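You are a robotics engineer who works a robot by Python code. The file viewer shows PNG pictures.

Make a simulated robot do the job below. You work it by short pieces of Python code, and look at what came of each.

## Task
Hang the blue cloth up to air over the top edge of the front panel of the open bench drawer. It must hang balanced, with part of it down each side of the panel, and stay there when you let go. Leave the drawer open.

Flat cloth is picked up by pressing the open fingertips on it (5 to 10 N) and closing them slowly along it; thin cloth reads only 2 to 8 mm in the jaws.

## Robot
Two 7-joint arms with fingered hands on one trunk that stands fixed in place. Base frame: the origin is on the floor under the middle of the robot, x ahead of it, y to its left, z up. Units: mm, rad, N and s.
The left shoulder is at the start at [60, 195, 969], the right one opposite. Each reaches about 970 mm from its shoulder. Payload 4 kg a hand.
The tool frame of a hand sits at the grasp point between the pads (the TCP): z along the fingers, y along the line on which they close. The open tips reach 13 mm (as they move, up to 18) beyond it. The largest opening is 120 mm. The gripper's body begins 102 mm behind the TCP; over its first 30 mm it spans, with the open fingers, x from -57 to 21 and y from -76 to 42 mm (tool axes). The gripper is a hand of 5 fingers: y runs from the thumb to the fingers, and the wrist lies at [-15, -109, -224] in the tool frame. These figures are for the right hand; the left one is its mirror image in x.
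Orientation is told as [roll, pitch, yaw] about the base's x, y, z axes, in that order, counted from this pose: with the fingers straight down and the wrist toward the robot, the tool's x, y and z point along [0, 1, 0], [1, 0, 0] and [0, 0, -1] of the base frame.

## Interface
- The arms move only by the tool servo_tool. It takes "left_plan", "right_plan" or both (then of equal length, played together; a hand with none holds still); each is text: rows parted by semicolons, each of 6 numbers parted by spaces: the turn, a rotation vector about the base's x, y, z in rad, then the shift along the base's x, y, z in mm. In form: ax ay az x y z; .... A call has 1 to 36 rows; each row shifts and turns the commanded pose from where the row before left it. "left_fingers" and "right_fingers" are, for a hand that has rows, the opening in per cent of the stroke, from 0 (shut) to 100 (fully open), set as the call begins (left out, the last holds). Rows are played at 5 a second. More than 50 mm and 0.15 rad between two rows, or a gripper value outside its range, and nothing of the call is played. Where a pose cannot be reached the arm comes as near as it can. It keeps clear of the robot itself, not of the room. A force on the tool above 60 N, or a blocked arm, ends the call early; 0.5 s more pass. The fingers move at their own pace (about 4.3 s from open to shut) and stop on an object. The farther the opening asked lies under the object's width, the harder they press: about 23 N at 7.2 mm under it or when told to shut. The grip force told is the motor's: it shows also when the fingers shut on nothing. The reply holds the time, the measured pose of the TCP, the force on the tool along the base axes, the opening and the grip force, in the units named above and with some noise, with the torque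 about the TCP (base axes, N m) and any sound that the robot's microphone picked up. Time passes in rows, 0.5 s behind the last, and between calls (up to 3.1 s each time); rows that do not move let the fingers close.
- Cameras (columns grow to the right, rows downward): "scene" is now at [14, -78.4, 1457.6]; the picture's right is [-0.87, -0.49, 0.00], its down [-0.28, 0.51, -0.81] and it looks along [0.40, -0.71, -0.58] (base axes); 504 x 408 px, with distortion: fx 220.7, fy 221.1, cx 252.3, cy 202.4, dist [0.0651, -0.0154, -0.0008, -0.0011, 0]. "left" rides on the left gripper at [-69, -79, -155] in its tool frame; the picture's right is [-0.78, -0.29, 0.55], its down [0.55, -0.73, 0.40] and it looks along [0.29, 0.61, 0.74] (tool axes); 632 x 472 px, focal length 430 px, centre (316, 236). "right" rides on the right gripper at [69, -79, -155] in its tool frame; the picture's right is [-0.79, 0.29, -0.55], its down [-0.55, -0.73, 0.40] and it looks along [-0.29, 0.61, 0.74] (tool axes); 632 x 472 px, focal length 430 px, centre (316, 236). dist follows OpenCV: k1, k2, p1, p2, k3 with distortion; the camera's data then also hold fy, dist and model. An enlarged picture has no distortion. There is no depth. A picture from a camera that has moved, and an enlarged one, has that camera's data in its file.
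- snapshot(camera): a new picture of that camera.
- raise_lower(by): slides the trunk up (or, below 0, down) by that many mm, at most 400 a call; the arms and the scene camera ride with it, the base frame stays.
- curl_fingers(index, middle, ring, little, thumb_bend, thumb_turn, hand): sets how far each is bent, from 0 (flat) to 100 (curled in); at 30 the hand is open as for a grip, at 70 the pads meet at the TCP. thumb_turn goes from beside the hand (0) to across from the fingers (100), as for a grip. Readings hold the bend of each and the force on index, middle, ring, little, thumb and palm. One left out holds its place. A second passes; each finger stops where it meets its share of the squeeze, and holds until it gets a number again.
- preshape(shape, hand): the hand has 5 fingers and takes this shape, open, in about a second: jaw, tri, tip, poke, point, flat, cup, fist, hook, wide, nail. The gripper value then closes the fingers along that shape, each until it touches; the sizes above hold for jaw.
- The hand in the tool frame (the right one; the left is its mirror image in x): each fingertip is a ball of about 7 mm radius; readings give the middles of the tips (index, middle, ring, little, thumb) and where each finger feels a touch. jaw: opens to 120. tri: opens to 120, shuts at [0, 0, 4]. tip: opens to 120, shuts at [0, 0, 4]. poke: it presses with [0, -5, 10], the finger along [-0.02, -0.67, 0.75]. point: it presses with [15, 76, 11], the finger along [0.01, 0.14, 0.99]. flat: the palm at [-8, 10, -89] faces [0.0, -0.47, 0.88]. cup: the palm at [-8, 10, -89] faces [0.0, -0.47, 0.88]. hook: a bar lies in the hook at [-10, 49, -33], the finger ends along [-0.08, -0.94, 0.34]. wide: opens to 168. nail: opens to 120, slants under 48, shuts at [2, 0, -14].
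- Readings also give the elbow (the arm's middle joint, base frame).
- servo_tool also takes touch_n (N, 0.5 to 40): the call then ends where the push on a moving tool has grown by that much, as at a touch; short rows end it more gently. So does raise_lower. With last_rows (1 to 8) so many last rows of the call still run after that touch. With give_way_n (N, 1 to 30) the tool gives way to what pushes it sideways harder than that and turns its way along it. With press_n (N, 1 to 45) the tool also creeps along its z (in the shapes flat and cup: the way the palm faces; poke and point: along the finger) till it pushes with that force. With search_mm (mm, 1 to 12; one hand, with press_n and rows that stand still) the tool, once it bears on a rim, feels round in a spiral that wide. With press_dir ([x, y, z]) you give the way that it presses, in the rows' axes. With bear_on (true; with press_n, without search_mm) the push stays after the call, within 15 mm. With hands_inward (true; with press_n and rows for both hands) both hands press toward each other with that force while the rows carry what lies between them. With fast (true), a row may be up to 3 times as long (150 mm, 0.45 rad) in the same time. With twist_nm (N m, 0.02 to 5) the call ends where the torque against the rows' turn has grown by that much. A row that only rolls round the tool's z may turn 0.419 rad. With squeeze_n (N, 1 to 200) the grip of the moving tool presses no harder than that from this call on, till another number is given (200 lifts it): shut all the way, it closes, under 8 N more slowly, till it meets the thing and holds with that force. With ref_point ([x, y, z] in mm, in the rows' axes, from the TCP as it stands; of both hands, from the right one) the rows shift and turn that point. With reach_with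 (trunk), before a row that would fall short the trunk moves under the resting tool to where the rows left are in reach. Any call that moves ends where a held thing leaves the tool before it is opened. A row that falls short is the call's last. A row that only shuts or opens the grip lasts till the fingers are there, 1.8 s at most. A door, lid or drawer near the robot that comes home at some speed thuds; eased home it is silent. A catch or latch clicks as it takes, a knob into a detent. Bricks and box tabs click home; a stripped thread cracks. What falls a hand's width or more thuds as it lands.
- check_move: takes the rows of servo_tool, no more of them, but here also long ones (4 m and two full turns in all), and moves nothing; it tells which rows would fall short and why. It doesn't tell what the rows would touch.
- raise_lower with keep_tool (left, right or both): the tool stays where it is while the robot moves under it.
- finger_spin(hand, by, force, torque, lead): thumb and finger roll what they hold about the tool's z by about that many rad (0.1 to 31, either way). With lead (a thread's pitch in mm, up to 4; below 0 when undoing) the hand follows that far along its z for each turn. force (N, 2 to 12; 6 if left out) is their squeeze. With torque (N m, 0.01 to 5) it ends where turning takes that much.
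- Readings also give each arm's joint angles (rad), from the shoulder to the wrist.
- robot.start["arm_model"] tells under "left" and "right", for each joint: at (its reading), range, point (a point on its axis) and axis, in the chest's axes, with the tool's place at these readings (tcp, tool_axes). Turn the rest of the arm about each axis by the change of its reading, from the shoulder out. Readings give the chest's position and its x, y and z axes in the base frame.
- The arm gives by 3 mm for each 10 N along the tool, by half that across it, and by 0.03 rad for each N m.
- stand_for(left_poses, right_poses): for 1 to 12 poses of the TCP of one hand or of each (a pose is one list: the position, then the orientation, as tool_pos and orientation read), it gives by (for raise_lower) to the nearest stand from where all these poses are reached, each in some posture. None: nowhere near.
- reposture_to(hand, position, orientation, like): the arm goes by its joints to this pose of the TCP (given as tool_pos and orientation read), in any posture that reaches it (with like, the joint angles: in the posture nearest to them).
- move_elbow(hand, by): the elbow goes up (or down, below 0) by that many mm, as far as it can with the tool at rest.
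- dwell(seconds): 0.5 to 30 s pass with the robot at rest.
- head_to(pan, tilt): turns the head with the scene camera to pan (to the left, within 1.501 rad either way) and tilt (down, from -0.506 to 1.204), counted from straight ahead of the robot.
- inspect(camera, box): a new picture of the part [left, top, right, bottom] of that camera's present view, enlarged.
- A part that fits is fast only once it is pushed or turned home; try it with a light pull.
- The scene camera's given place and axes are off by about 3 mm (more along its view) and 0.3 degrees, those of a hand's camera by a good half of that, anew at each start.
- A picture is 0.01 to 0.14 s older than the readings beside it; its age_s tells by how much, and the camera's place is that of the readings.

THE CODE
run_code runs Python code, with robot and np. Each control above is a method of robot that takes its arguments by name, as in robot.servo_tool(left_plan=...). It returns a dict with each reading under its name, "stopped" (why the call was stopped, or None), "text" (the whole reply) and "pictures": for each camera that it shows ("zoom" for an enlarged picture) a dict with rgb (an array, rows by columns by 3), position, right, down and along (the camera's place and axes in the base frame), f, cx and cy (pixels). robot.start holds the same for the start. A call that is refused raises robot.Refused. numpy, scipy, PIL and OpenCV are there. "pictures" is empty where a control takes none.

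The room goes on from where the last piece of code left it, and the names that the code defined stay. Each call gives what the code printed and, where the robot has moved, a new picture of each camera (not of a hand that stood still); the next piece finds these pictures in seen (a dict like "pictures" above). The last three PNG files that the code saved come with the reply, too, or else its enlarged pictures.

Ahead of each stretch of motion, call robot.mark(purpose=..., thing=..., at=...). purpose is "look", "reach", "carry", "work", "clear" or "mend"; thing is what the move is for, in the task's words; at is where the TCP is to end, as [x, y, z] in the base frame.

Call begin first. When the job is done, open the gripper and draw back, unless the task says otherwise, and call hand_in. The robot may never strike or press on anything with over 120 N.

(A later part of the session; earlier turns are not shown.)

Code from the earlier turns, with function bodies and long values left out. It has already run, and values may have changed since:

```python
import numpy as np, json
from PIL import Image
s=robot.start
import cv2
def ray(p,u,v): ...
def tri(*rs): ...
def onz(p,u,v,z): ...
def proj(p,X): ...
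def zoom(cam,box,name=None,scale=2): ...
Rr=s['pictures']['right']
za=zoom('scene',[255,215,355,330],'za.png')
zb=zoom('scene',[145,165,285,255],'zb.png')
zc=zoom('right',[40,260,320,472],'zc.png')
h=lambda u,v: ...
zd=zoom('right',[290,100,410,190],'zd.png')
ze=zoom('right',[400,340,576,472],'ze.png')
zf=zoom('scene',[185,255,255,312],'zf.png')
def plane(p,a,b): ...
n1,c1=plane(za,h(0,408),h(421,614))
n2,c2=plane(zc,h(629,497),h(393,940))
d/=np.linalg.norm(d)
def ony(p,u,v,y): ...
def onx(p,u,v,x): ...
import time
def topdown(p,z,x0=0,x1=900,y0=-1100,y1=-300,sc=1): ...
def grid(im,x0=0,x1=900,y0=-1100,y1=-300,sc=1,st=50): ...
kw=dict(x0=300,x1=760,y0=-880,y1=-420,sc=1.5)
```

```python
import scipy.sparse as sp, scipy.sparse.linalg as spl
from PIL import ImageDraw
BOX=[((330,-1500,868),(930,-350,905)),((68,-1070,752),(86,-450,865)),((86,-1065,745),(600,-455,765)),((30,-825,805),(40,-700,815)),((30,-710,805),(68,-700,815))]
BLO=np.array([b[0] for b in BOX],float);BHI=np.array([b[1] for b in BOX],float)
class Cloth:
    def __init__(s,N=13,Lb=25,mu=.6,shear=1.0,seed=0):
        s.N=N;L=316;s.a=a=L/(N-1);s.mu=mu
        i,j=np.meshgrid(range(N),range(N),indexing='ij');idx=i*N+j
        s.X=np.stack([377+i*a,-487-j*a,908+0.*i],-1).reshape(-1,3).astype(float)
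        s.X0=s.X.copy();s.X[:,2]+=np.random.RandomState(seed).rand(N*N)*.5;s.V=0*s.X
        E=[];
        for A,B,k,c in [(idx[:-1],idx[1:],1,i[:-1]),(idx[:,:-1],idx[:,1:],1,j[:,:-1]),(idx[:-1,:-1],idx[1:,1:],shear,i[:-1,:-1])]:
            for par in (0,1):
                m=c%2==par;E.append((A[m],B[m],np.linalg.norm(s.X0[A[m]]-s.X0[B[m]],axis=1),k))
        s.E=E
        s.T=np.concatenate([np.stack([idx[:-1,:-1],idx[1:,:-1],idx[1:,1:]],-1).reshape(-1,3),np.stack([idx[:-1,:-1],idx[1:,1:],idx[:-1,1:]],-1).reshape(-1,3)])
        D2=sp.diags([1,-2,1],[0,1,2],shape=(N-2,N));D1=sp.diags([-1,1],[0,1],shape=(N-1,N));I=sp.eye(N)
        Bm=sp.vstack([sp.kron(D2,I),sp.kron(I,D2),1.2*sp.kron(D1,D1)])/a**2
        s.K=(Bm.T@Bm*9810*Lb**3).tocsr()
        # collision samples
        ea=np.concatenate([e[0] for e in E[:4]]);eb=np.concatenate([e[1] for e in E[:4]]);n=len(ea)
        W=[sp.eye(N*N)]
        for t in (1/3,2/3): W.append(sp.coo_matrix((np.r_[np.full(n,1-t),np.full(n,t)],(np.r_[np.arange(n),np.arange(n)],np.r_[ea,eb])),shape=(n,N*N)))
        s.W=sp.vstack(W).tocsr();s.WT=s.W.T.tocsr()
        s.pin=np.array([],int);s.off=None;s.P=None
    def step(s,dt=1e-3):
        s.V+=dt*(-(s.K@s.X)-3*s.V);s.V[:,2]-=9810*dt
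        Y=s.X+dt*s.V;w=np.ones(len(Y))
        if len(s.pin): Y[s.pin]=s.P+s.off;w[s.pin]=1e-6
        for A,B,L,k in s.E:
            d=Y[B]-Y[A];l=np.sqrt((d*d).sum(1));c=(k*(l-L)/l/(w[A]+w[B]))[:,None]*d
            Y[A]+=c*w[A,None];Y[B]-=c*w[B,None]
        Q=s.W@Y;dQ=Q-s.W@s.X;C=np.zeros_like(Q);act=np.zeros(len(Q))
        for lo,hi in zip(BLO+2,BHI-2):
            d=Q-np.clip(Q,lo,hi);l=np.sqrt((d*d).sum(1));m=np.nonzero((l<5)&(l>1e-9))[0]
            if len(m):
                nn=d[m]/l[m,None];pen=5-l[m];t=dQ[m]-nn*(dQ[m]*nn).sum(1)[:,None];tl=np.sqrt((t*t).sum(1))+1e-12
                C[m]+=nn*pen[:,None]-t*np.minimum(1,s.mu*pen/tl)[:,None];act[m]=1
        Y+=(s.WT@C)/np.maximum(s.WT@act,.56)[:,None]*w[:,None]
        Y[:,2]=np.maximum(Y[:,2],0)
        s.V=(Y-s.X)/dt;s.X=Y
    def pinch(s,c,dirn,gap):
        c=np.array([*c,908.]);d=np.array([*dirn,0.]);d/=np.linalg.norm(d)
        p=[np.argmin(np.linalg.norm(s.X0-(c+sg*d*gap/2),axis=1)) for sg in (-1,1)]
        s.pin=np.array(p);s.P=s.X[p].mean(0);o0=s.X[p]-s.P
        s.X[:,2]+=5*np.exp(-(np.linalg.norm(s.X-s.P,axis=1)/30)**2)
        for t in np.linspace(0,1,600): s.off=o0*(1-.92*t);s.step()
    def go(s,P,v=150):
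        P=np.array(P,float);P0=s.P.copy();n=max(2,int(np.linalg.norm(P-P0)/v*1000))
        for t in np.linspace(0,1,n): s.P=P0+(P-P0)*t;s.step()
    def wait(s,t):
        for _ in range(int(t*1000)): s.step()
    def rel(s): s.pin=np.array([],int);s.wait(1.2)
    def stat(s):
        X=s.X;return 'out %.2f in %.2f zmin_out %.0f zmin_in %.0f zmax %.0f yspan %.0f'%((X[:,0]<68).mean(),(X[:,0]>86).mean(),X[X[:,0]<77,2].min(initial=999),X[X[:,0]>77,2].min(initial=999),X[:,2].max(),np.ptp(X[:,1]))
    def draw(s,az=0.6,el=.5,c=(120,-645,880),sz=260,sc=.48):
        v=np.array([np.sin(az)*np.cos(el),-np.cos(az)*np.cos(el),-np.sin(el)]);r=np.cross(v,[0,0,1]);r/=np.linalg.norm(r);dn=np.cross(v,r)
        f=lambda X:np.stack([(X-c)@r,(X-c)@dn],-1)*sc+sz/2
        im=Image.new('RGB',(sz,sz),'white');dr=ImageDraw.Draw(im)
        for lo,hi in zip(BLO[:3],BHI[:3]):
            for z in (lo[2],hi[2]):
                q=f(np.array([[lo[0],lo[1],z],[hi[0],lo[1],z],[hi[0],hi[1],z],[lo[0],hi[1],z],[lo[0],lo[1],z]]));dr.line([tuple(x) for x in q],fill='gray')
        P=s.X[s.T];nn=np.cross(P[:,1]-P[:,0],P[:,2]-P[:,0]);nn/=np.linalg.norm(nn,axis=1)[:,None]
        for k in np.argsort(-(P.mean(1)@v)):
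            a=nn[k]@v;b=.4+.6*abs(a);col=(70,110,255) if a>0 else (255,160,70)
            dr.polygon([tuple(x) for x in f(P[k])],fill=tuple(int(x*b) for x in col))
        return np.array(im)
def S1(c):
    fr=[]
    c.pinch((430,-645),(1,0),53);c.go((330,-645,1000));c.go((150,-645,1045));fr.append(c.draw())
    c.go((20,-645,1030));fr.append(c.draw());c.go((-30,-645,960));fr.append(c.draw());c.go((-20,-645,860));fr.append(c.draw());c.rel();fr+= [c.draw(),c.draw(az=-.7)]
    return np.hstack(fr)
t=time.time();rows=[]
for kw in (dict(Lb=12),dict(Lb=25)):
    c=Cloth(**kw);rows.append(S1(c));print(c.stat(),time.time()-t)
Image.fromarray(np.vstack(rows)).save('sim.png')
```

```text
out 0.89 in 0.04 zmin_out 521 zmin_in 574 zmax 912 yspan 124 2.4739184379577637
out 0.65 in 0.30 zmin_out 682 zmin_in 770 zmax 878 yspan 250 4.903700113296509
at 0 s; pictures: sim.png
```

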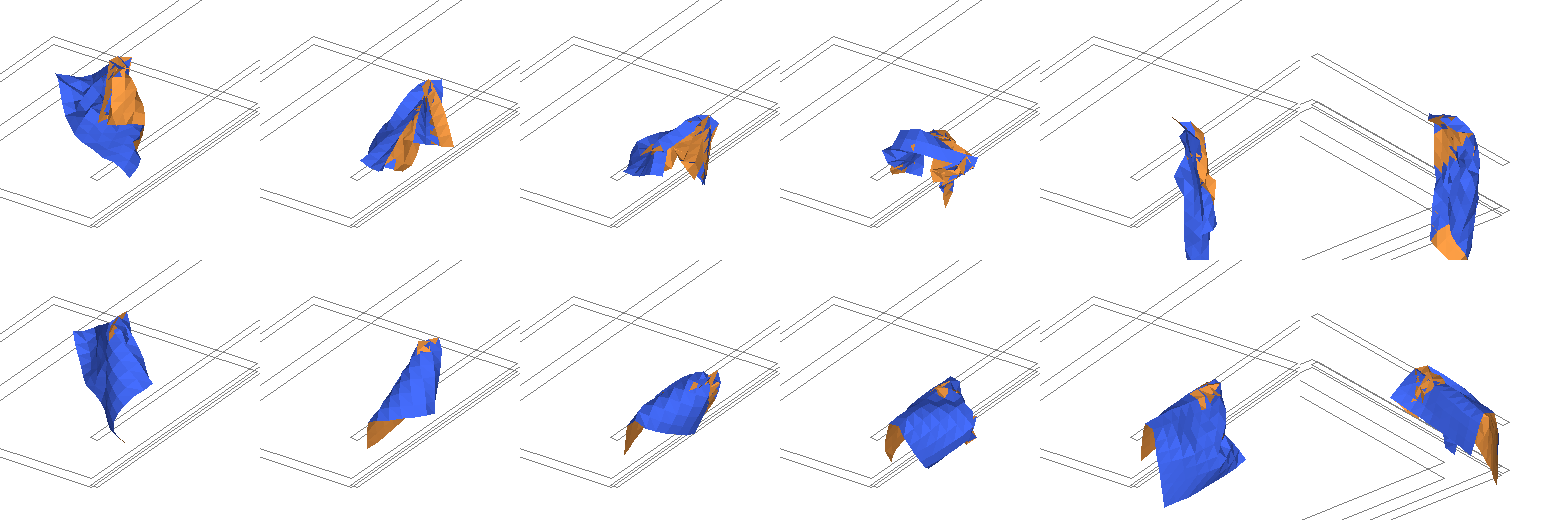

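```python
def pinch(s,c,dirn,gap):
    c=np.array([*c,908.]);d=np.array([*dirn,0.]);d/=np.linalg.norm(d)
    m=np.argmin(np.linalg.norm(s.X0-c,axis=1));c=s.X0[m]
    u=(s.X0-c)@d;v=(s.X0-c)@np.cross([0,0,1],d);g=gap/2
    p=np.nonzero((abs(u)<g+3)&(abs(v)<8))[0];g=abs(u[p]).max()
    s.pin=p;s.P=c.copy()
    for t in np.linspace(0,1.42,600):
        s.off=u[p,None]*np.cos(t)*d+(g-abs(u[p,None]))*np.sin(t)*np.array([0,0,1.]);s.step()
Cloth.pinch=pinch
if not hasattr(Cloth,'step1'):
    Cloth.step1=Cloth.step
    def step(s):
        s.step1(5e-4);s.step1(5e-4)
    Cloth.step=step
def run(c,pin,way):
    fr=[];c.pinch(*pin)
    for P in way: c.go(P);fr.append(c.draw())
    c.wait(.3);c.rel();return np.hstack(fr[-4:]+[c.draw(),c.draw(az=0,el=0)])
ST={'near':(((430,-645),(1,0),53),[(330,-645,1000),(150,-645,1045),(50,-645,1030),(15,-645,950),(0,-645,870)]),
 'centre':(((535,-645),(1,0),53),[(500,-645,1050),(250,-645,1100),(77,-645,1100),(77,-645,1000),(77,-645,890)]),
 'side':(((535,-513),(1,0),53),[(500,-550,1100),(250,-750,1220),(77,-830,1220),(77,-780,1130),(77,-620,1050),(77,-540,890)]),
 'corner':(((403,-513),(1,1),75),[(330,-640,950),(200,-720,960),(50,-740,950),(-60,-740,900),(-70,-740,800)])}
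t=time.time();rows=[]
for n,(pin,way) in ST.items():
    c=Cloth(Lb=15);rows.append(run(c,pin,way));print(n,c.stat(),time.time()-t)
Image.fromarray(np.vstack(rows)).save('sim.png');rows=[]
for n,(pin,way) in ST.items():
    c=Cloth(Lb=28);rows.append(run(c,pin,way));print(n,c.stat(),time.time()-t)
Image.fromarray(np.vstack(rows)).save('sim2.png')
```

```text
near out 0.75 in 0.17 zmin_out 649 zmin_in 807 zmax 910 yspan 165 5.058941125869751
centre out 0.73 in 0.18 zmin_out 610 zmin_in 649 zmax 888 yspan 155 10.67714524269104
side out 0.03 in 0.95 zmin_out 861 zmin_in 768 zmax 896 yspan 145 18.4433536529541
corner out 0.43 in 0.49 zmin_out 699 zmin_in 768 zmax 919 yspan 212 23.868855953216553
near out 0.53 in 0.42 zmin_out 692 zmin_in 768 zmax 899 yspan 302 28.887582778930664
centre out 0.50 in 0.46 zmin_out 695 zmin_in 768 zmax 897 yspan 181 34.41736173629761
side out 0.09 in 0.88 zmin_out 826 zmin_in 768 zmax 906 yspan 248 41.963677644729614
corner out 0.63 in 0.23 zmin_out 664 zmin_in 855 zmax 950 yspan 277 47.31833529472351
at 0 s; pictures: sim.png, sim2.png
```

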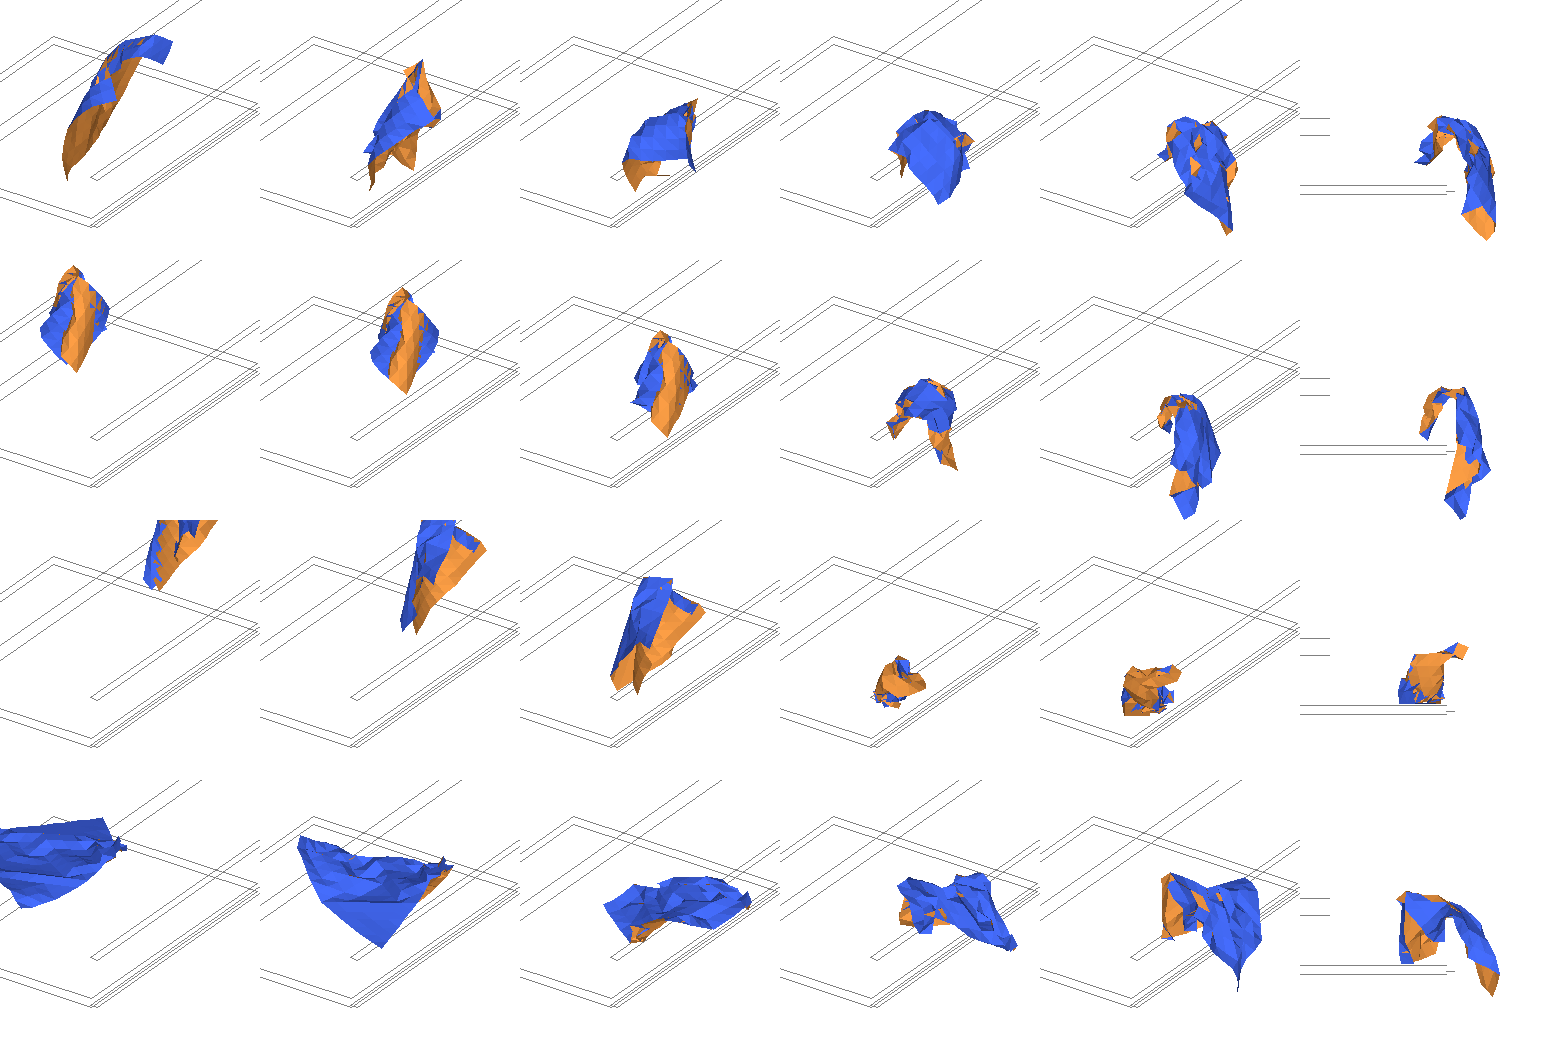

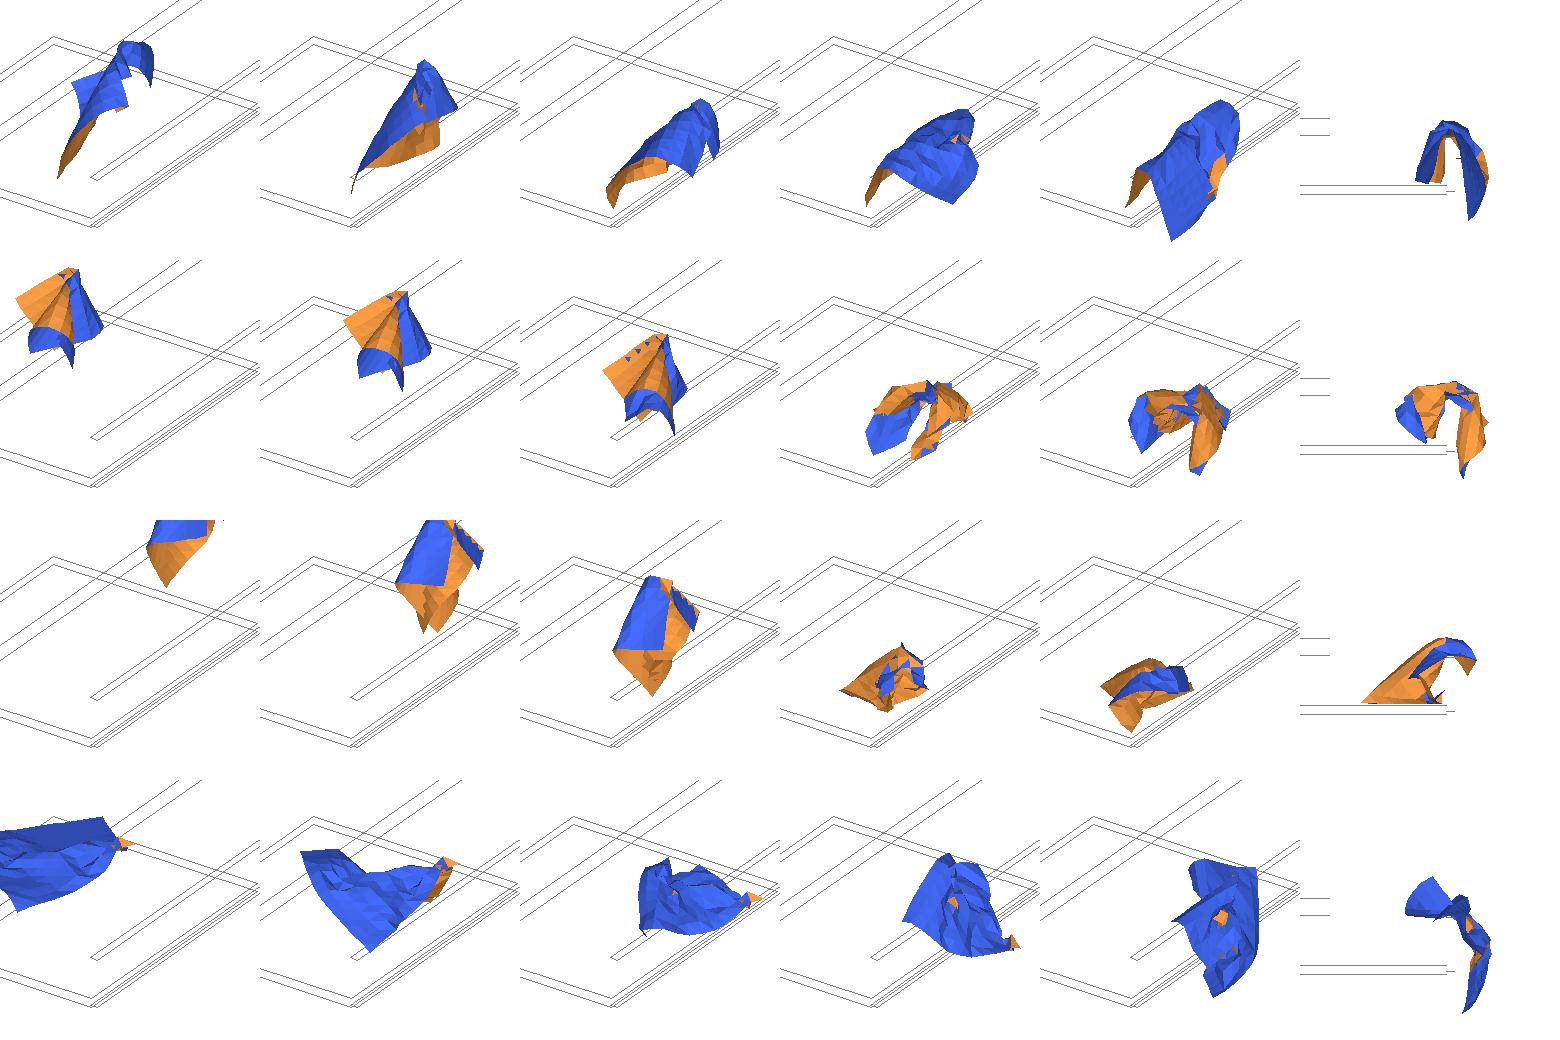

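```python
def mk(**kw):
    c=Cloth(**kw);c.E=[(A,B,L,k*.2) for A,B,L,k in c.E];return c
ST={'near hi':(((430,-645),(1,0),53),[(330,-645,1000),(150,-645,1045),(60,-645,1030),(25,-645,950),(10,-645,870)]),
 'near lo':(((430,-645),(1,0),53),[(330,-645,950),(150,-645,950),(60,-645,940),(15,-645,910),(0,-645,870)]),
 'pleat hi':(((403,-645),(0,1),53),[(330,-645,1000),(150,-645,1030),(50,-645,1010),(-10,-645,950),(-20,-645,830)]),
 'corner':(((403,-513),(1,1),75),[(330,-640,950),(200,-720,960),(50,-740,950),(-60,-740,900),(-70,-740,800)])}
t=time.time()
for f,kw in (('sim.png',dict(Lb=12)),('sim2.png',dict(Lb=25)),('sim3.png',dict(Lb=15,shear=.003))):
    rows=[]
    for n,(pin,way) in ST.items():
        c=mk(**kw);rows.append(run(c,pin,way));print(kw,n,c.stat(),round(time.time()-t))
    Image.fromarray(np.vstack(rows)).save(f)
```

```text
{'Lb': 12} near hi out 0.63 in 0.30 zmin_out 661 zmin_in 784 zmax 894 yspan 199 5
{'Lb': 12} near lo out 0.21 in 0.70 zmin_out 853 zmin_in 768 zmax 915 yspan 142 9
{'Lb': 12} pleat hi out 0.54 in 0.39 zmin_out 693 zmin_in 768 zmax 887 yspan 93 14
{'Lb': 12} corner out 0.33 in 0.62 zmin_out 732 zmin_in 768 zmax 884 yspan 111 19
{'Lb': 25} near hi out 0.54 in 0.40 zmin_out 698 zmin_in 768 zmax 893 yspan 251 24
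{'Lb': 25} near lo out 0.35 in 0.59 zmin_out 779 zmin_in 768 zmax 892 yspan 220 28
{'Lb': 25} pleat hi out 0.43 in 0.50 zmin_out 789 zmin_in 768 zmax 898 yspan 216 33
{'Lb': 25} corner out 0.34 in 0.62 zmin_out 704 zmin_in 768 zmax 881 yspan 216 38
{'Lb': 15, 'shear': 0.003} near hi out 0.36 in 0.60 zmin_out 728 zmin_in 768 zmax 881 yspan 139 43
{'Lb': 15, 'shear': 0.003} near lo out 0.05 in 0.91 zmin_out 838 zmin_in 768 zmax 884 yspan 172 48
{'Lb': 15, 'shear': 0.003} pleat hi out 0.30 in 0.69 zmin_out 740 zmin_in 768 zmax 874 yspan 176 53
{'Lb': 15, 'shear': 0.003} corner out 0.26 in 0.73 zmin_out 685 zmin_in 768 zmax 875 yspan 72 59
at 0 s; pictures: sim.png, sim2.png, sim3.png
```

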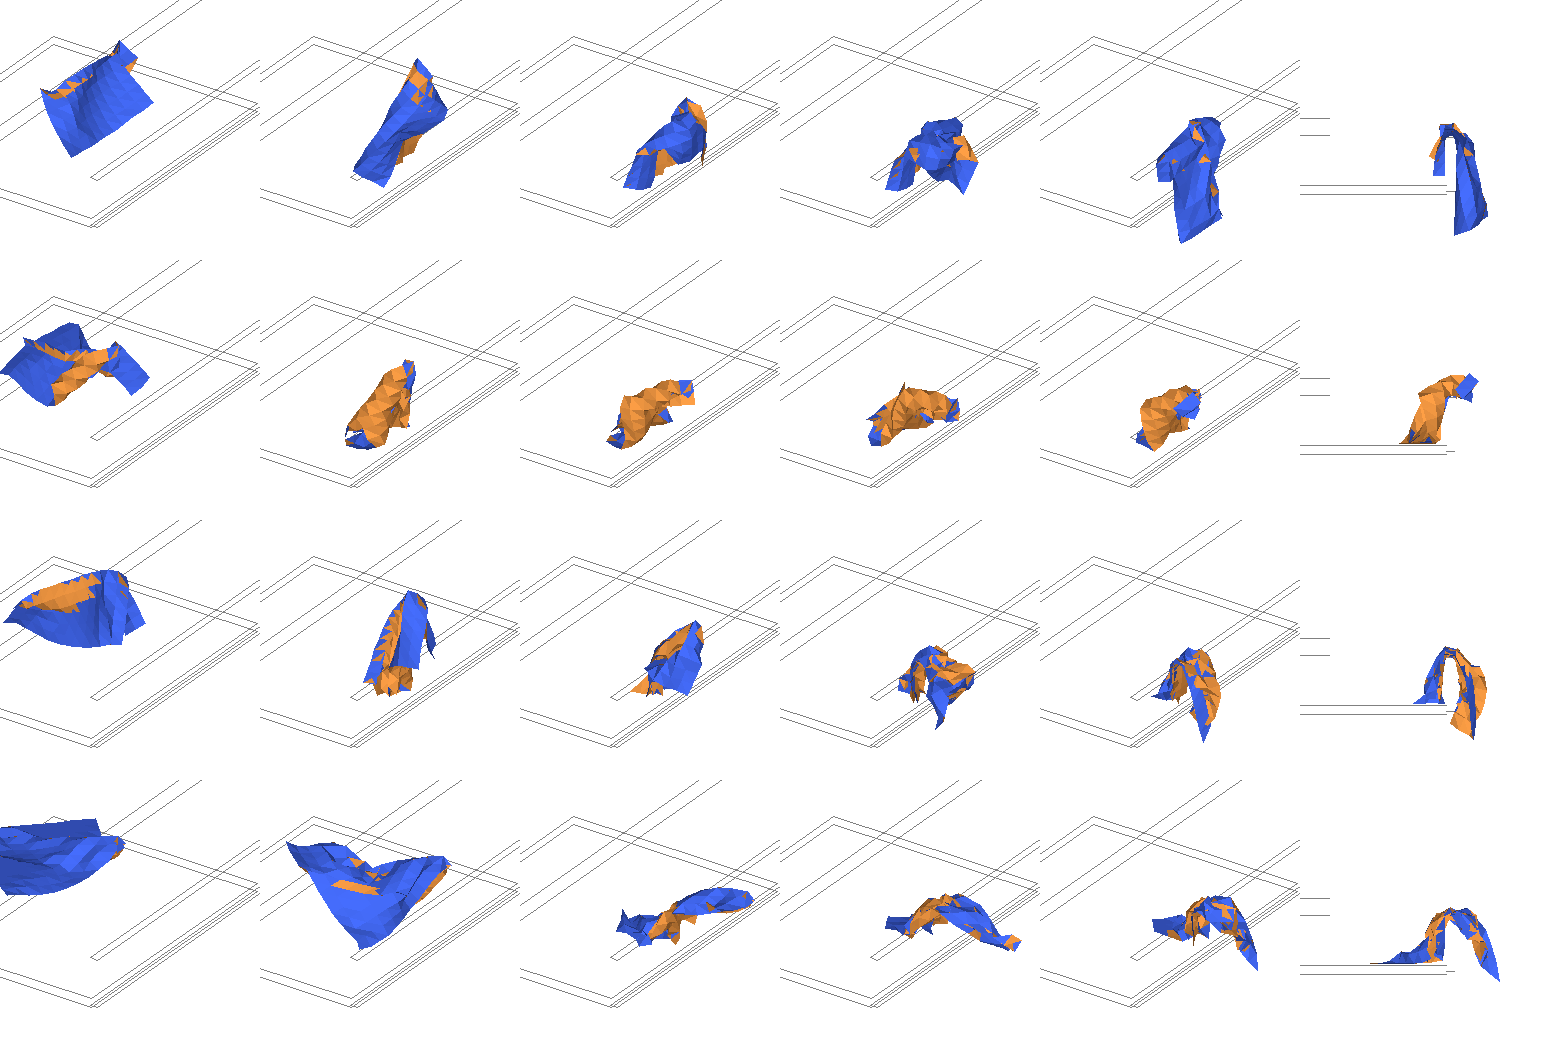

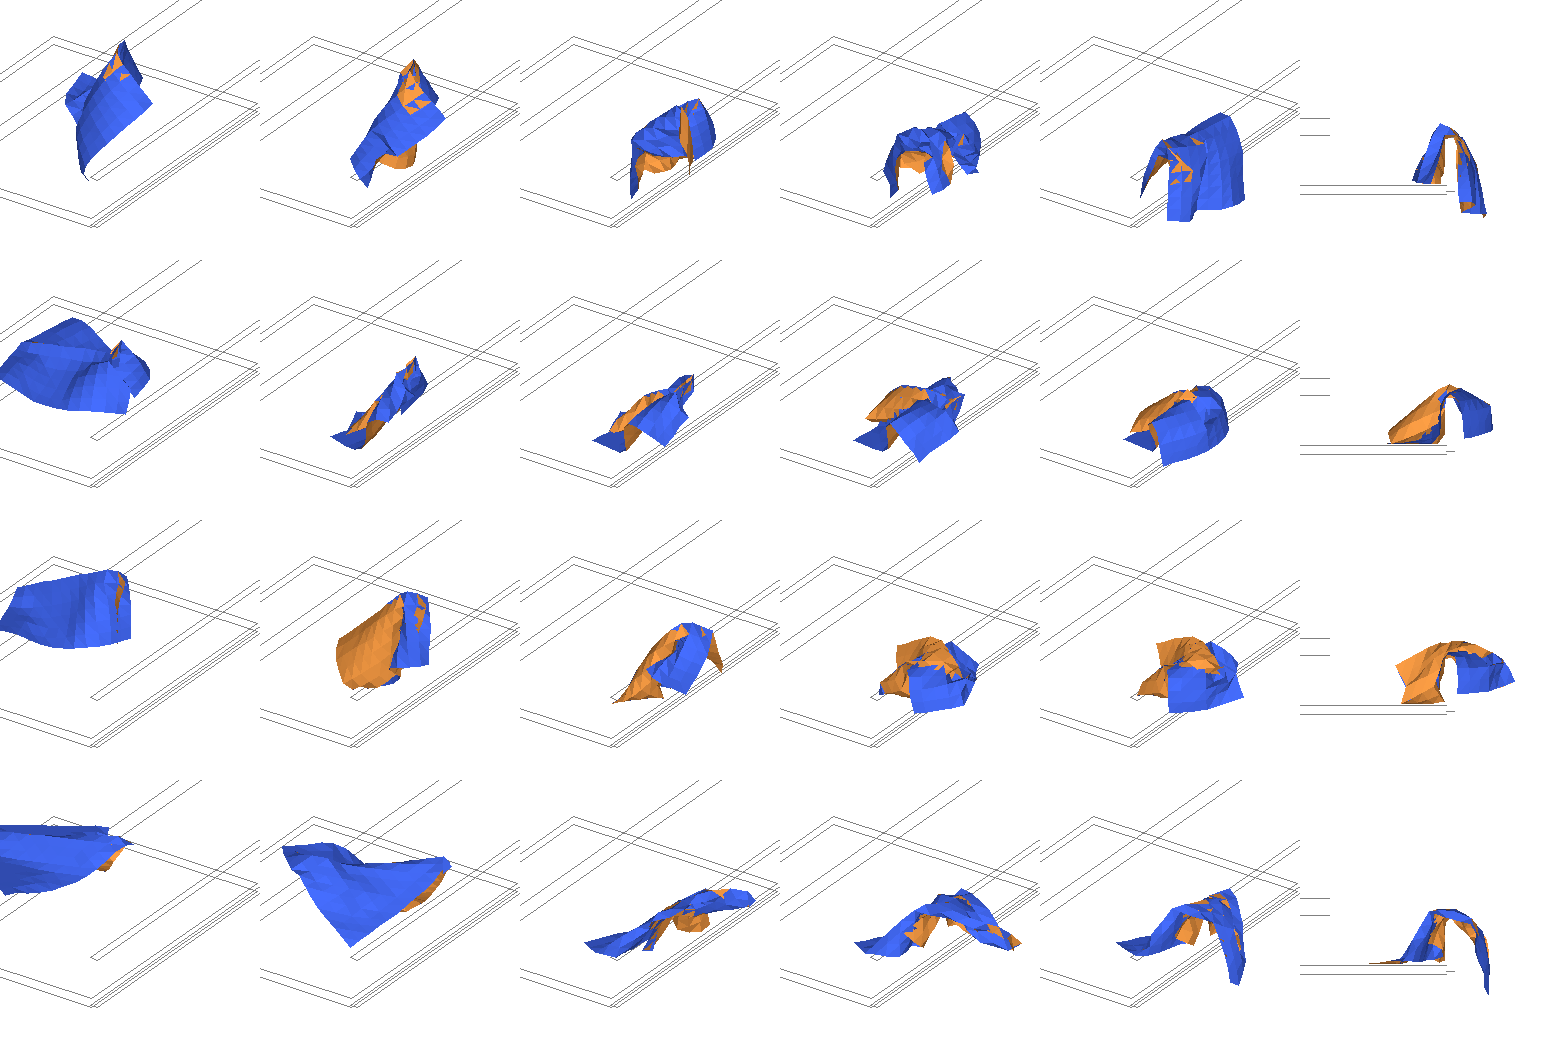

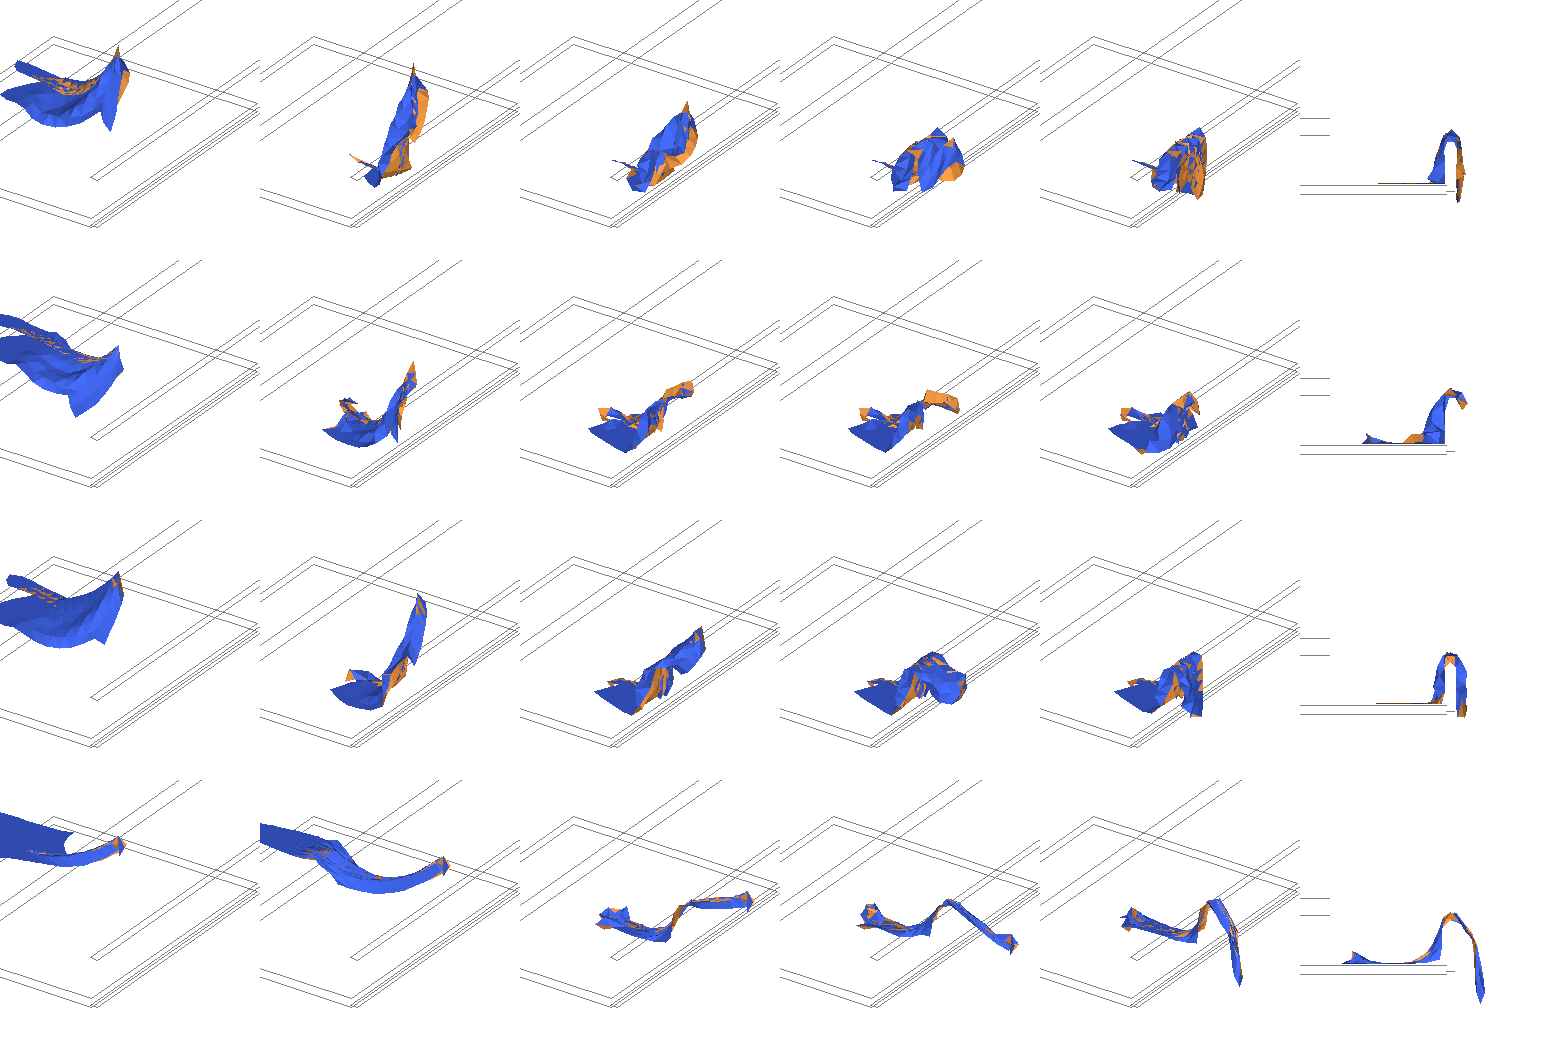

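```python
from scipy.interpolate import CubicSpline
def rows_path(pts,n,rot=(0,0,0)):
    pts=np.array(pts,float);d=np.r_[0,np.cumsum(np.linalg.norm(np.diff(pts,axis=0),axis=1))]
    cs=CubicSpline(d/d[-1],pts,bc_type='natural')
    t=np.linspace(0,1,n+1);u=.75*(1-np.cos(np.pi*t))/2+.25*t
    P=cs(u);dP=np.diff(P,axis=0);du=np.diff(u)
    return '; '.join(' '.join('%.4f'%x for x in np.r_[np.array(rot)*k,q]) for k,q in zip(du,dP))
def show(r):
    print({k:r.get(k) for k in ['stopped','clock','right_tool_pos','right_orientation','right_wrist_force','right_grip_width','right_finger_force','right_finger forces','right_fingertips','right_elbow','right_joint angles','chest position']})
p0=np.array(s['right_tool_pos'])
plan=rows_path([p0,[395,-585,1030],[429,-641,950]],11)
print(robot.check_move(right_plan=plan)['text'])
robot.mark(purpose='reach',thing='blue cloth',at=[429,-641,920])
r=robot.servo_tool(right_plan=plan,right_fingers=50);show(r)
zz=zoom('scene',[145,165,285,255],'z.png')
```

```text
every row is in reach
right fingertips at the last pose, as now bent (base frame): [[495.0, -634.0, 946.0], [495.0, -651.0, 946.0], [496.0, -668.0, 951.0], [497.0, -683.0, 969.0], [361.0, -640.0, 949.0]]
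{'stopped': None, 'clock': 3.5, 'right_tool_pos': [427.6, -638.3, 951.0], 'right_orientation': [0.001, 0.003, 0.001], 'right_wrist_force': [-0.4, 0.2, 0.1], 'right_grip_width': 59.8, 'right_finger_force': 0.0, 'right_finger forces': [0.0, 0.1, 0.0, 0.0, 0.1, 0.0], 'right_fingertips': [[5.2, 37.5, 5.4], [-10.9, 37.3, 4.8], [-27.6, 37.4, -0.2], [-41.9, 40.2, -15.2], [-0.2, -38.2, 3.6]], 'right_elbow': [125.7, -366.1, 1273.0], 'right_joint angles': [0.583, 0.141, -0.26, 1.456, 0.382, 0.901, -1.084], 'chest position': [1.3, -2.4, 969.9]}
at 4 s; pictures: scene, right, z.png
```

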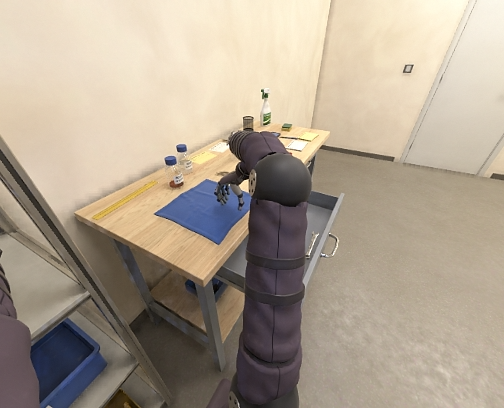

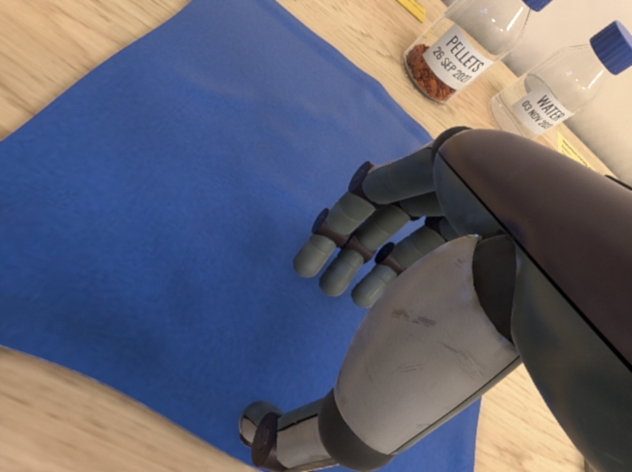

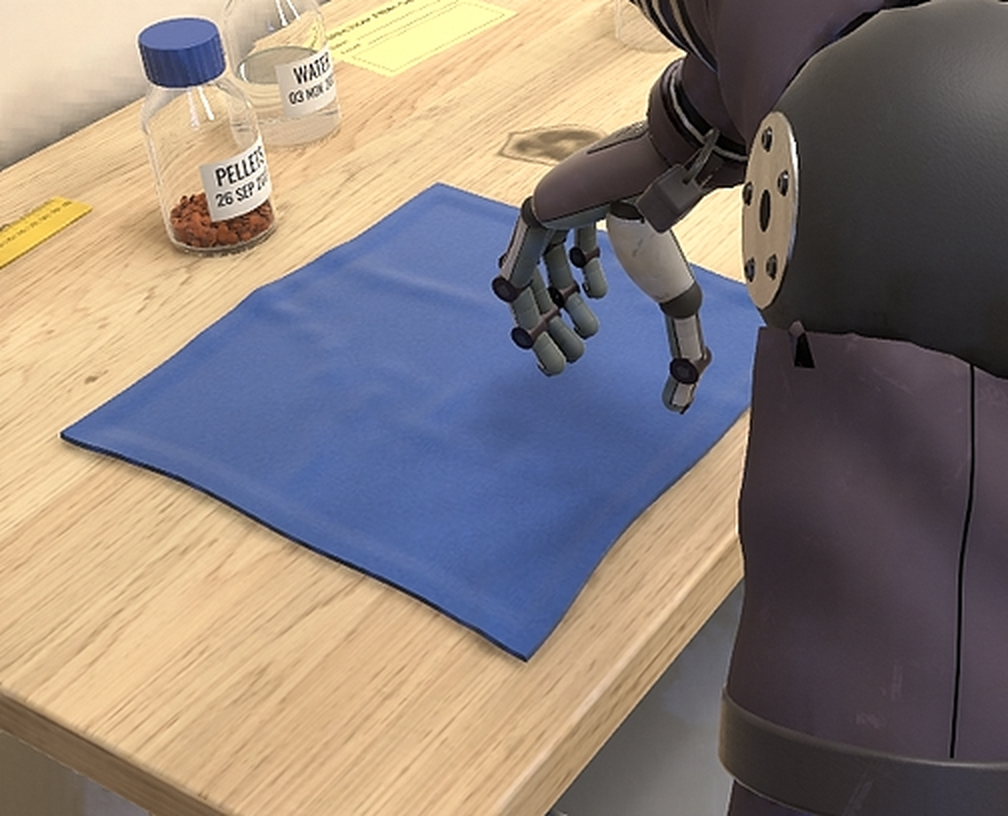

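```python
R1=seen['right'];S1p=seen['scene']
for z in (895,900,905,910):
    print(z,[onz(R1,*q,z)[:2].round() for q in [(2,345),(130,400),(250,465),(2,140),(190,2),(478,410),(475,468)]])
    print('   first',[onz(Rr,*q,z)[:2].round() for q in [(244,337),(325,372),(285,265),(345,127),(497,385),(493,468)]])
    print('   scene',[onz(zz,*h(*q),z)[:2].round() for q in [(527,657),(640,515),(745,410),(62,433),(437,183),(745,285)]])
zp=zoom('scene',[290,180,360,270],'zp.png')
```

```text
895 [array([ 385., -543.]), array([ 387., -598.]), array([ 384., -662.]), array([ 462., -486.]), array([ 635., -493.]), array([ 478., -814.]), array([ 439., -815.])]
   first [array([ 380., -482.]), array([ 390., -571.]), array([ 468., -491.]), array([ 713., -491.]), array([ 493., -816.]), array([ 393., -815.])]
   scene [array([ 380., -493.]), array([ 389., -605.]), array([ 387., -711.]), array([ 711., -504.]), array([ 709., -832.]), array([ 452., -824.])]
900 [array([ 384., -544.]), array([ 386., -597.]), array([ 383., -660.]), array([ 459., -488.]), array([ 629., -495.]), array([ 475., -808.]), array([ 437., -809.])]
   first [array([ 378., -481.]), array([ 388., -569.]), array([ 465., -489.]), array([ 706., -490.]), array([ 490., -810.]), array([ 391., -808.])]
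   scene [array([ 377., -489.]), array([ 386., -600.]), array([ 383., -705.]), array([ 705., -500.]), array([ 702., -825.]), array([ 449., -818.])]
905 [array([ 383., -544.]), array([ 385., -596.]), array([ 383., -658.]), array([ 457., -490.]), array([ 622., -497.]), array([ 472., -803.]), array([ 435., -803.])]
   first [array([ 376., -479.]), array([ 386., -566.]), array([ 462., -488.]), array([ 699., -488.]), array([ 486., -804.]), array([ 389., -802.])]
   scene [array([ 374., -485.]), array([ 383., -595.]), array([ 380., -699.]), array([ 699., -496.]), array([ 696., -818.]), array([ 445., -811.])]
910 [array([ 382., -545.]), array([ 384., -596.]), array([ 382., -656.]), array([ 454., -492.]), array([ 615., -498.]), array([ 469., -797.]), array([ 433., -797.])]
   first [array([ 373., -478.]), array([ 383., -563.]), array([ 458., -486.]), array([ 692., -486.]), array([ 482., -798.]), array([ 386., -796.])]
   scene [array([ 371., -482.]), array([ 379., -591.]), array([ 377., -694.]), array([ 693., -492.]), array([ 690., -812.]), array([ 441., -805.])]
at 4 s; pictures: zp.png
```

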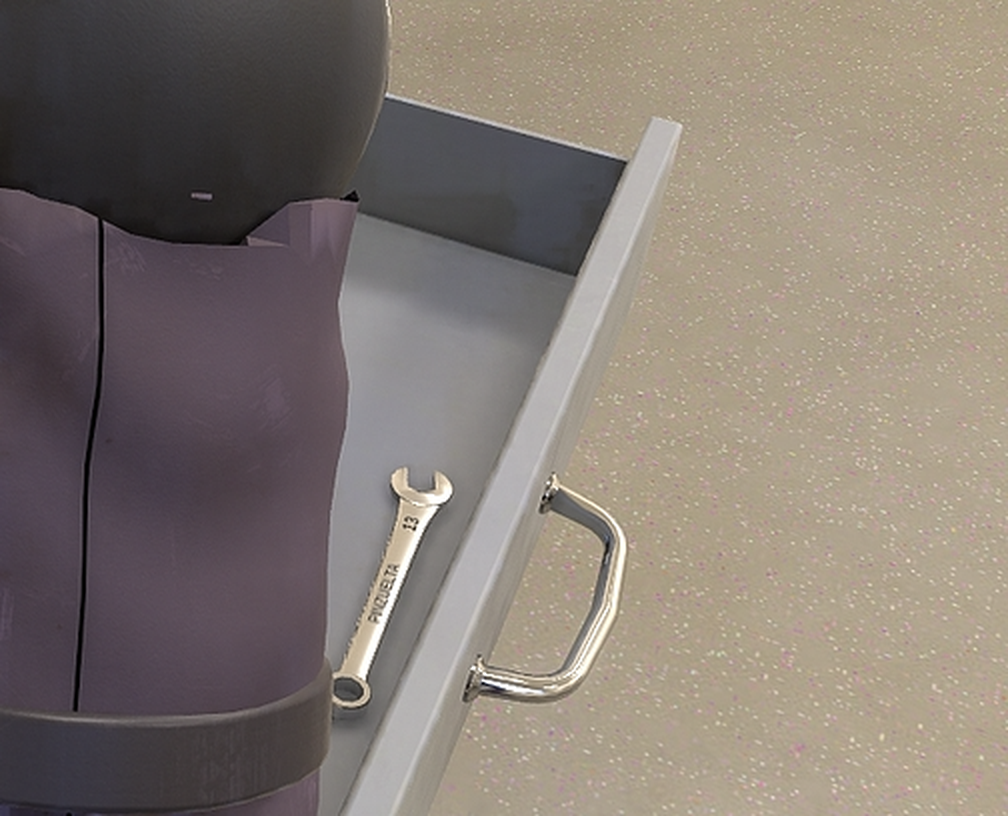

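```python
print([onz(zp,*h(*q),863) for q in [(652,118),(682,124)]])
robot.mark(purpose='reach',thing='blue cloth',at=[435,-644,914])
r=robot.servo_tool(right_plan='; '.join(['0 0 0 2 -1.5 -5']*4+['0 0 0 0 0 -4']*2+['0 0 0 0 0 -3']*7),touch_n=3);show(r)
if r['stopped']:
    r=robot.servo_tool(right_plan='; '.join(['0 0 0 0 0 0']*16),press_n=7,right_fingers=0);show(r);print(r['text'])
zz=zoom('scene',[145,165,285,255],'z.png')
```

```text
[array([   83.866, -1088.672,   863.   ]), array([   68.575, -1090.493,   863.   ])]
{'stopped': "stopped in row 11 (right hand): the force on the tool changed by as much as was asked; the commanded pose now lies on the row's line, as far along as the tool got", 'clock': 6.3, 'right_tool_pos': [436.6, -646.3, 915.5], 'right_orientation': [0.001, 0.001, 0.001], 'right_wrist_force': [0.4, 0.4, 2.2], 'right_grip_width': 59.9, 'right_finger_force': 0.1, 'right_finger forces': [0.0, 0.1, 0.1, 0.0, 0.1, 0.0], 'right_fingertips': [[5.2, 37.5, 5.4], [-10.9, 37.3, 4.8], [-27.6, 37.4, -0.2], [-41.9, 40.2, -15.2], [-0.2, -38.2, 3.6]], 'right_elbow': [144.4, -374.8, 1264.2], 'right_joint angles': [0.613, 0.206, -0.255, 1.457, 0.438, 0.85, -1.148], 'chest position': [1.2, -2.3, 969.8]}
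{'stopped': None, 'clock': 12.3, 'right_tool_pos': [436.2, -646.4, 915.9], 'right_orientation': [-0.001, 0.001, 0.001], 'right_wrist_force': [0.2, 1.5, 7.3], 'right_grip_width': 0.0, 'right_finger_force': 23.0, 'right_finger forces': [0.0, 0.0, 0.0, 0.0, 0.1, 0.0], 'right_fingertips': [[-0.5, 5.5, 5.2], [-10.6, 1.4, 5.0], [-27.8, 0.6, -0.6], [-42.1, 2.5, -15.0], [0.9, -12.2, 4.2]], 'right_elbow': [144.4, -374.8, 1264.2], 'right_joint angles': [0.614, 0.206, -0.255, 1.457, 0.44, 0.85, -1.15], 'chest position': [1.1, -2.0, 969.9]}
clock: 12.3
left_tool_pos: [579.7, -21.0, 1014.5]
left_orientation: [0.002, 0.001, 0.0]
left_wrist_force: [0.8, 0.0, -0.4]
left_mean force: [0.07, 0.03, -0.03]
left_ft_torque: [-0.01, 0.0, -0.01]
left_grip_width: 119.5
left_finger_force: 0.0
left_shape: jaw
left_bend: [30.0, 30.0, 30.0, 30.0, 30.0, 97.0]
left_finger forces: [0.1, 0.1, 0.0, 0.0, 0.0, 0.1]
left_fingertips: [[-5.4, 66.8, 5.0], [11.1, 67.5, 5.7], [27.8, 68.6, 0.1], [43.4, 69.7, -17.9], [0.1, -67.2, 1.4]]
left_joint angles: [-1.517, 0.897, -1.307, 1.609, 0.393, 0.749, 0.227]
left_elbow: [111.6, 6.2, 1263.4]
right_tool_pos: [436.2, -646.4, 915.9]
right_orientation: [-0.001, 0.001, 0.001]
right_wrist_force: [0.2, 1.5, 7.3]
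right_mean force: [-0.03, 0.24, 6.82]
right_ft_torque: [-0.01, 0.02, -0.01]
right_grip_width: 0.0
right_finger_force: 23.0
right_shape: jaw
right_bend: [70.0, 71.0, 72.0, 72.0, 67.0, 100.0]
right_finger forces: [0.0, 0.0, 0.0, 0.0, 0.1, 0.0]
right_fingertips: [[-0.5, 5.5, 5.2], [-10.6, 1.4, 5.0], [-27.8, 0.6, -0.6], [-42.1, 2.5, -15.0], [0.9, -12.2, 4.2]]
right_joint angles: [0.614, 0.206, -0.255, 1.457, 0.44, 0.85, -1.15]
right_elbow: [144.4, -374.8, 1264.2]
right joints allow a turn about the tool's z of: [0.524, -1.396]
trunk travel left (down, up): [-392.0, 198.0]
chest position: [1.1, -2.0, 969.9]
chest axes: [[1.0, 0.0, -0.001], [0.0, 1.0, 0.0013], [0.001, -0.0013, 1.0]]
head pan, tilt: [-1.059, 0.618]
at 12 s; pictures: scene, right, z.png
```

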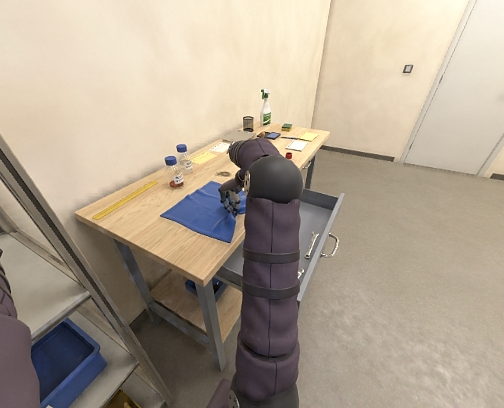

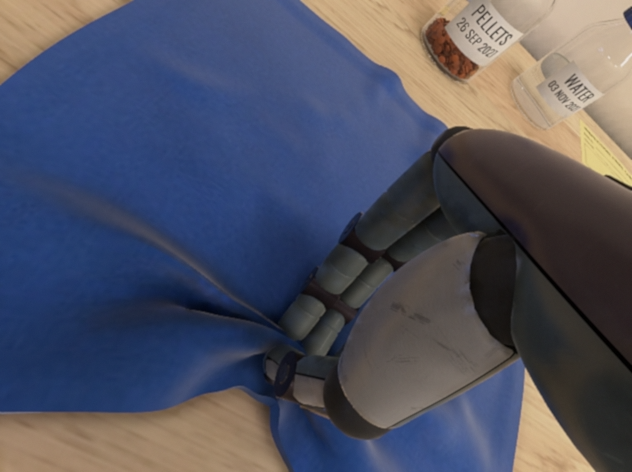

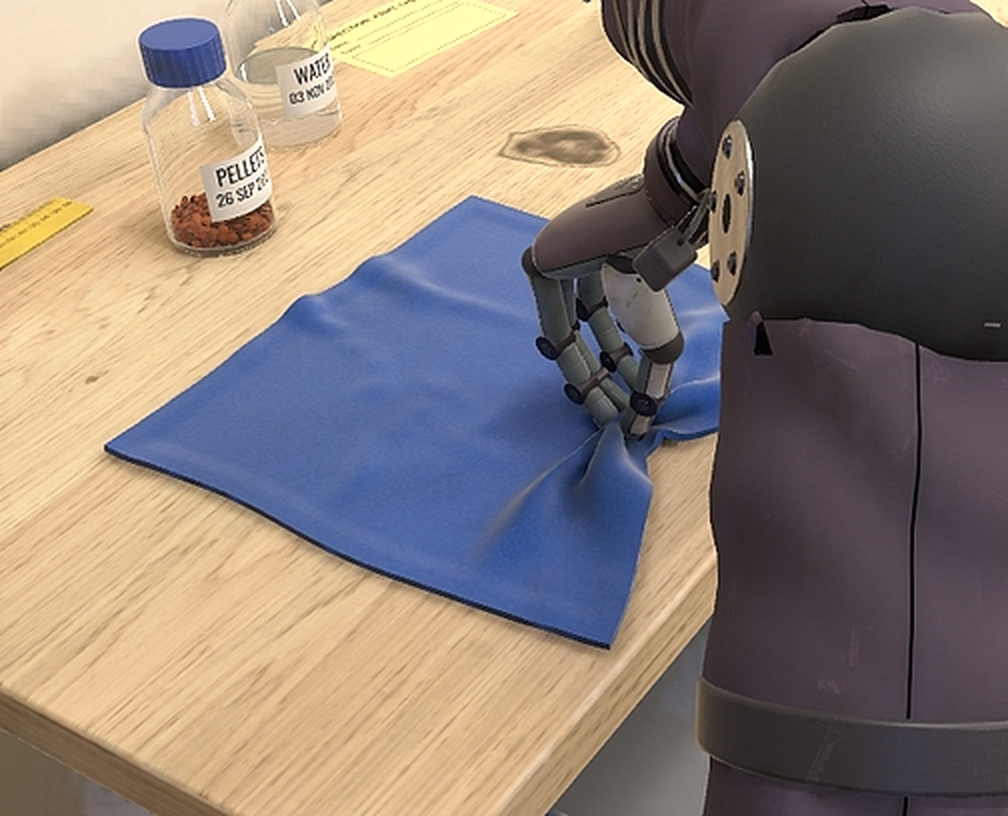

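```python
p=np.array(r['right_tool_pos'])
plan=rows_path([p,[422,-646,955],[360,-646,1005],[270,-646,1030]],13)
print(robot.check_move(right_plan=plan+'; 0 0 0 -120 0 15; 0 0 0 -90 0 -15; 0 0 0 -50 0 -80; 0 0 0 -20 0 -100')['text'])
robot.mark(purpose='carry',thing='blue cloth',at=[270,-646,1030])
r=robot.servo_tool(right_plan=plan);show(r)
zz=zoom('scene',[170,160,350,320],'z.png')
```

```text
every row is in reach
right fingertips at the last pose, as now bent (base frame): [[-5.0, -645.0, 841.0], [-9.0, -656.0, 841.0], [-10.0, -673.0, 846.0], [-8.0, -687.0, 861.0], [-23.0, -645.0, 842.0]]
{'stopped': None, 'clock': 15.4, 'right_tool_pos': [270.3, -645.8, 1026.1], 'right_orientation': [0.001, 0.001, 0.002], 'right_wrist_force': [0.8, 0.6, -0.3], 'right_grip_width': 0.0, 'right_finger_force': 22.8, 'right_finger forces': [0.1, 0.1, 0.0, 0.0, 0.1, 0.0], 'right_fingertips': [[-0.5, 5.5, 5.2], [-10.6, 1.4, 5.0], [-27.8, 0.6, -0.6], [-42.1, 2.5, -15.0], [0.9, -12.2, 4.2]], 'right_elbow': [47.1, -320.5, 1300.9], 'right_joint angles': [0.686, -0.117, -0.377, 1.508, 0.401, 1.166, -1.241], 'chest position': [0.9, -2.4, 969.9]}
at 16 s; pictures: scene, right, z.png
```

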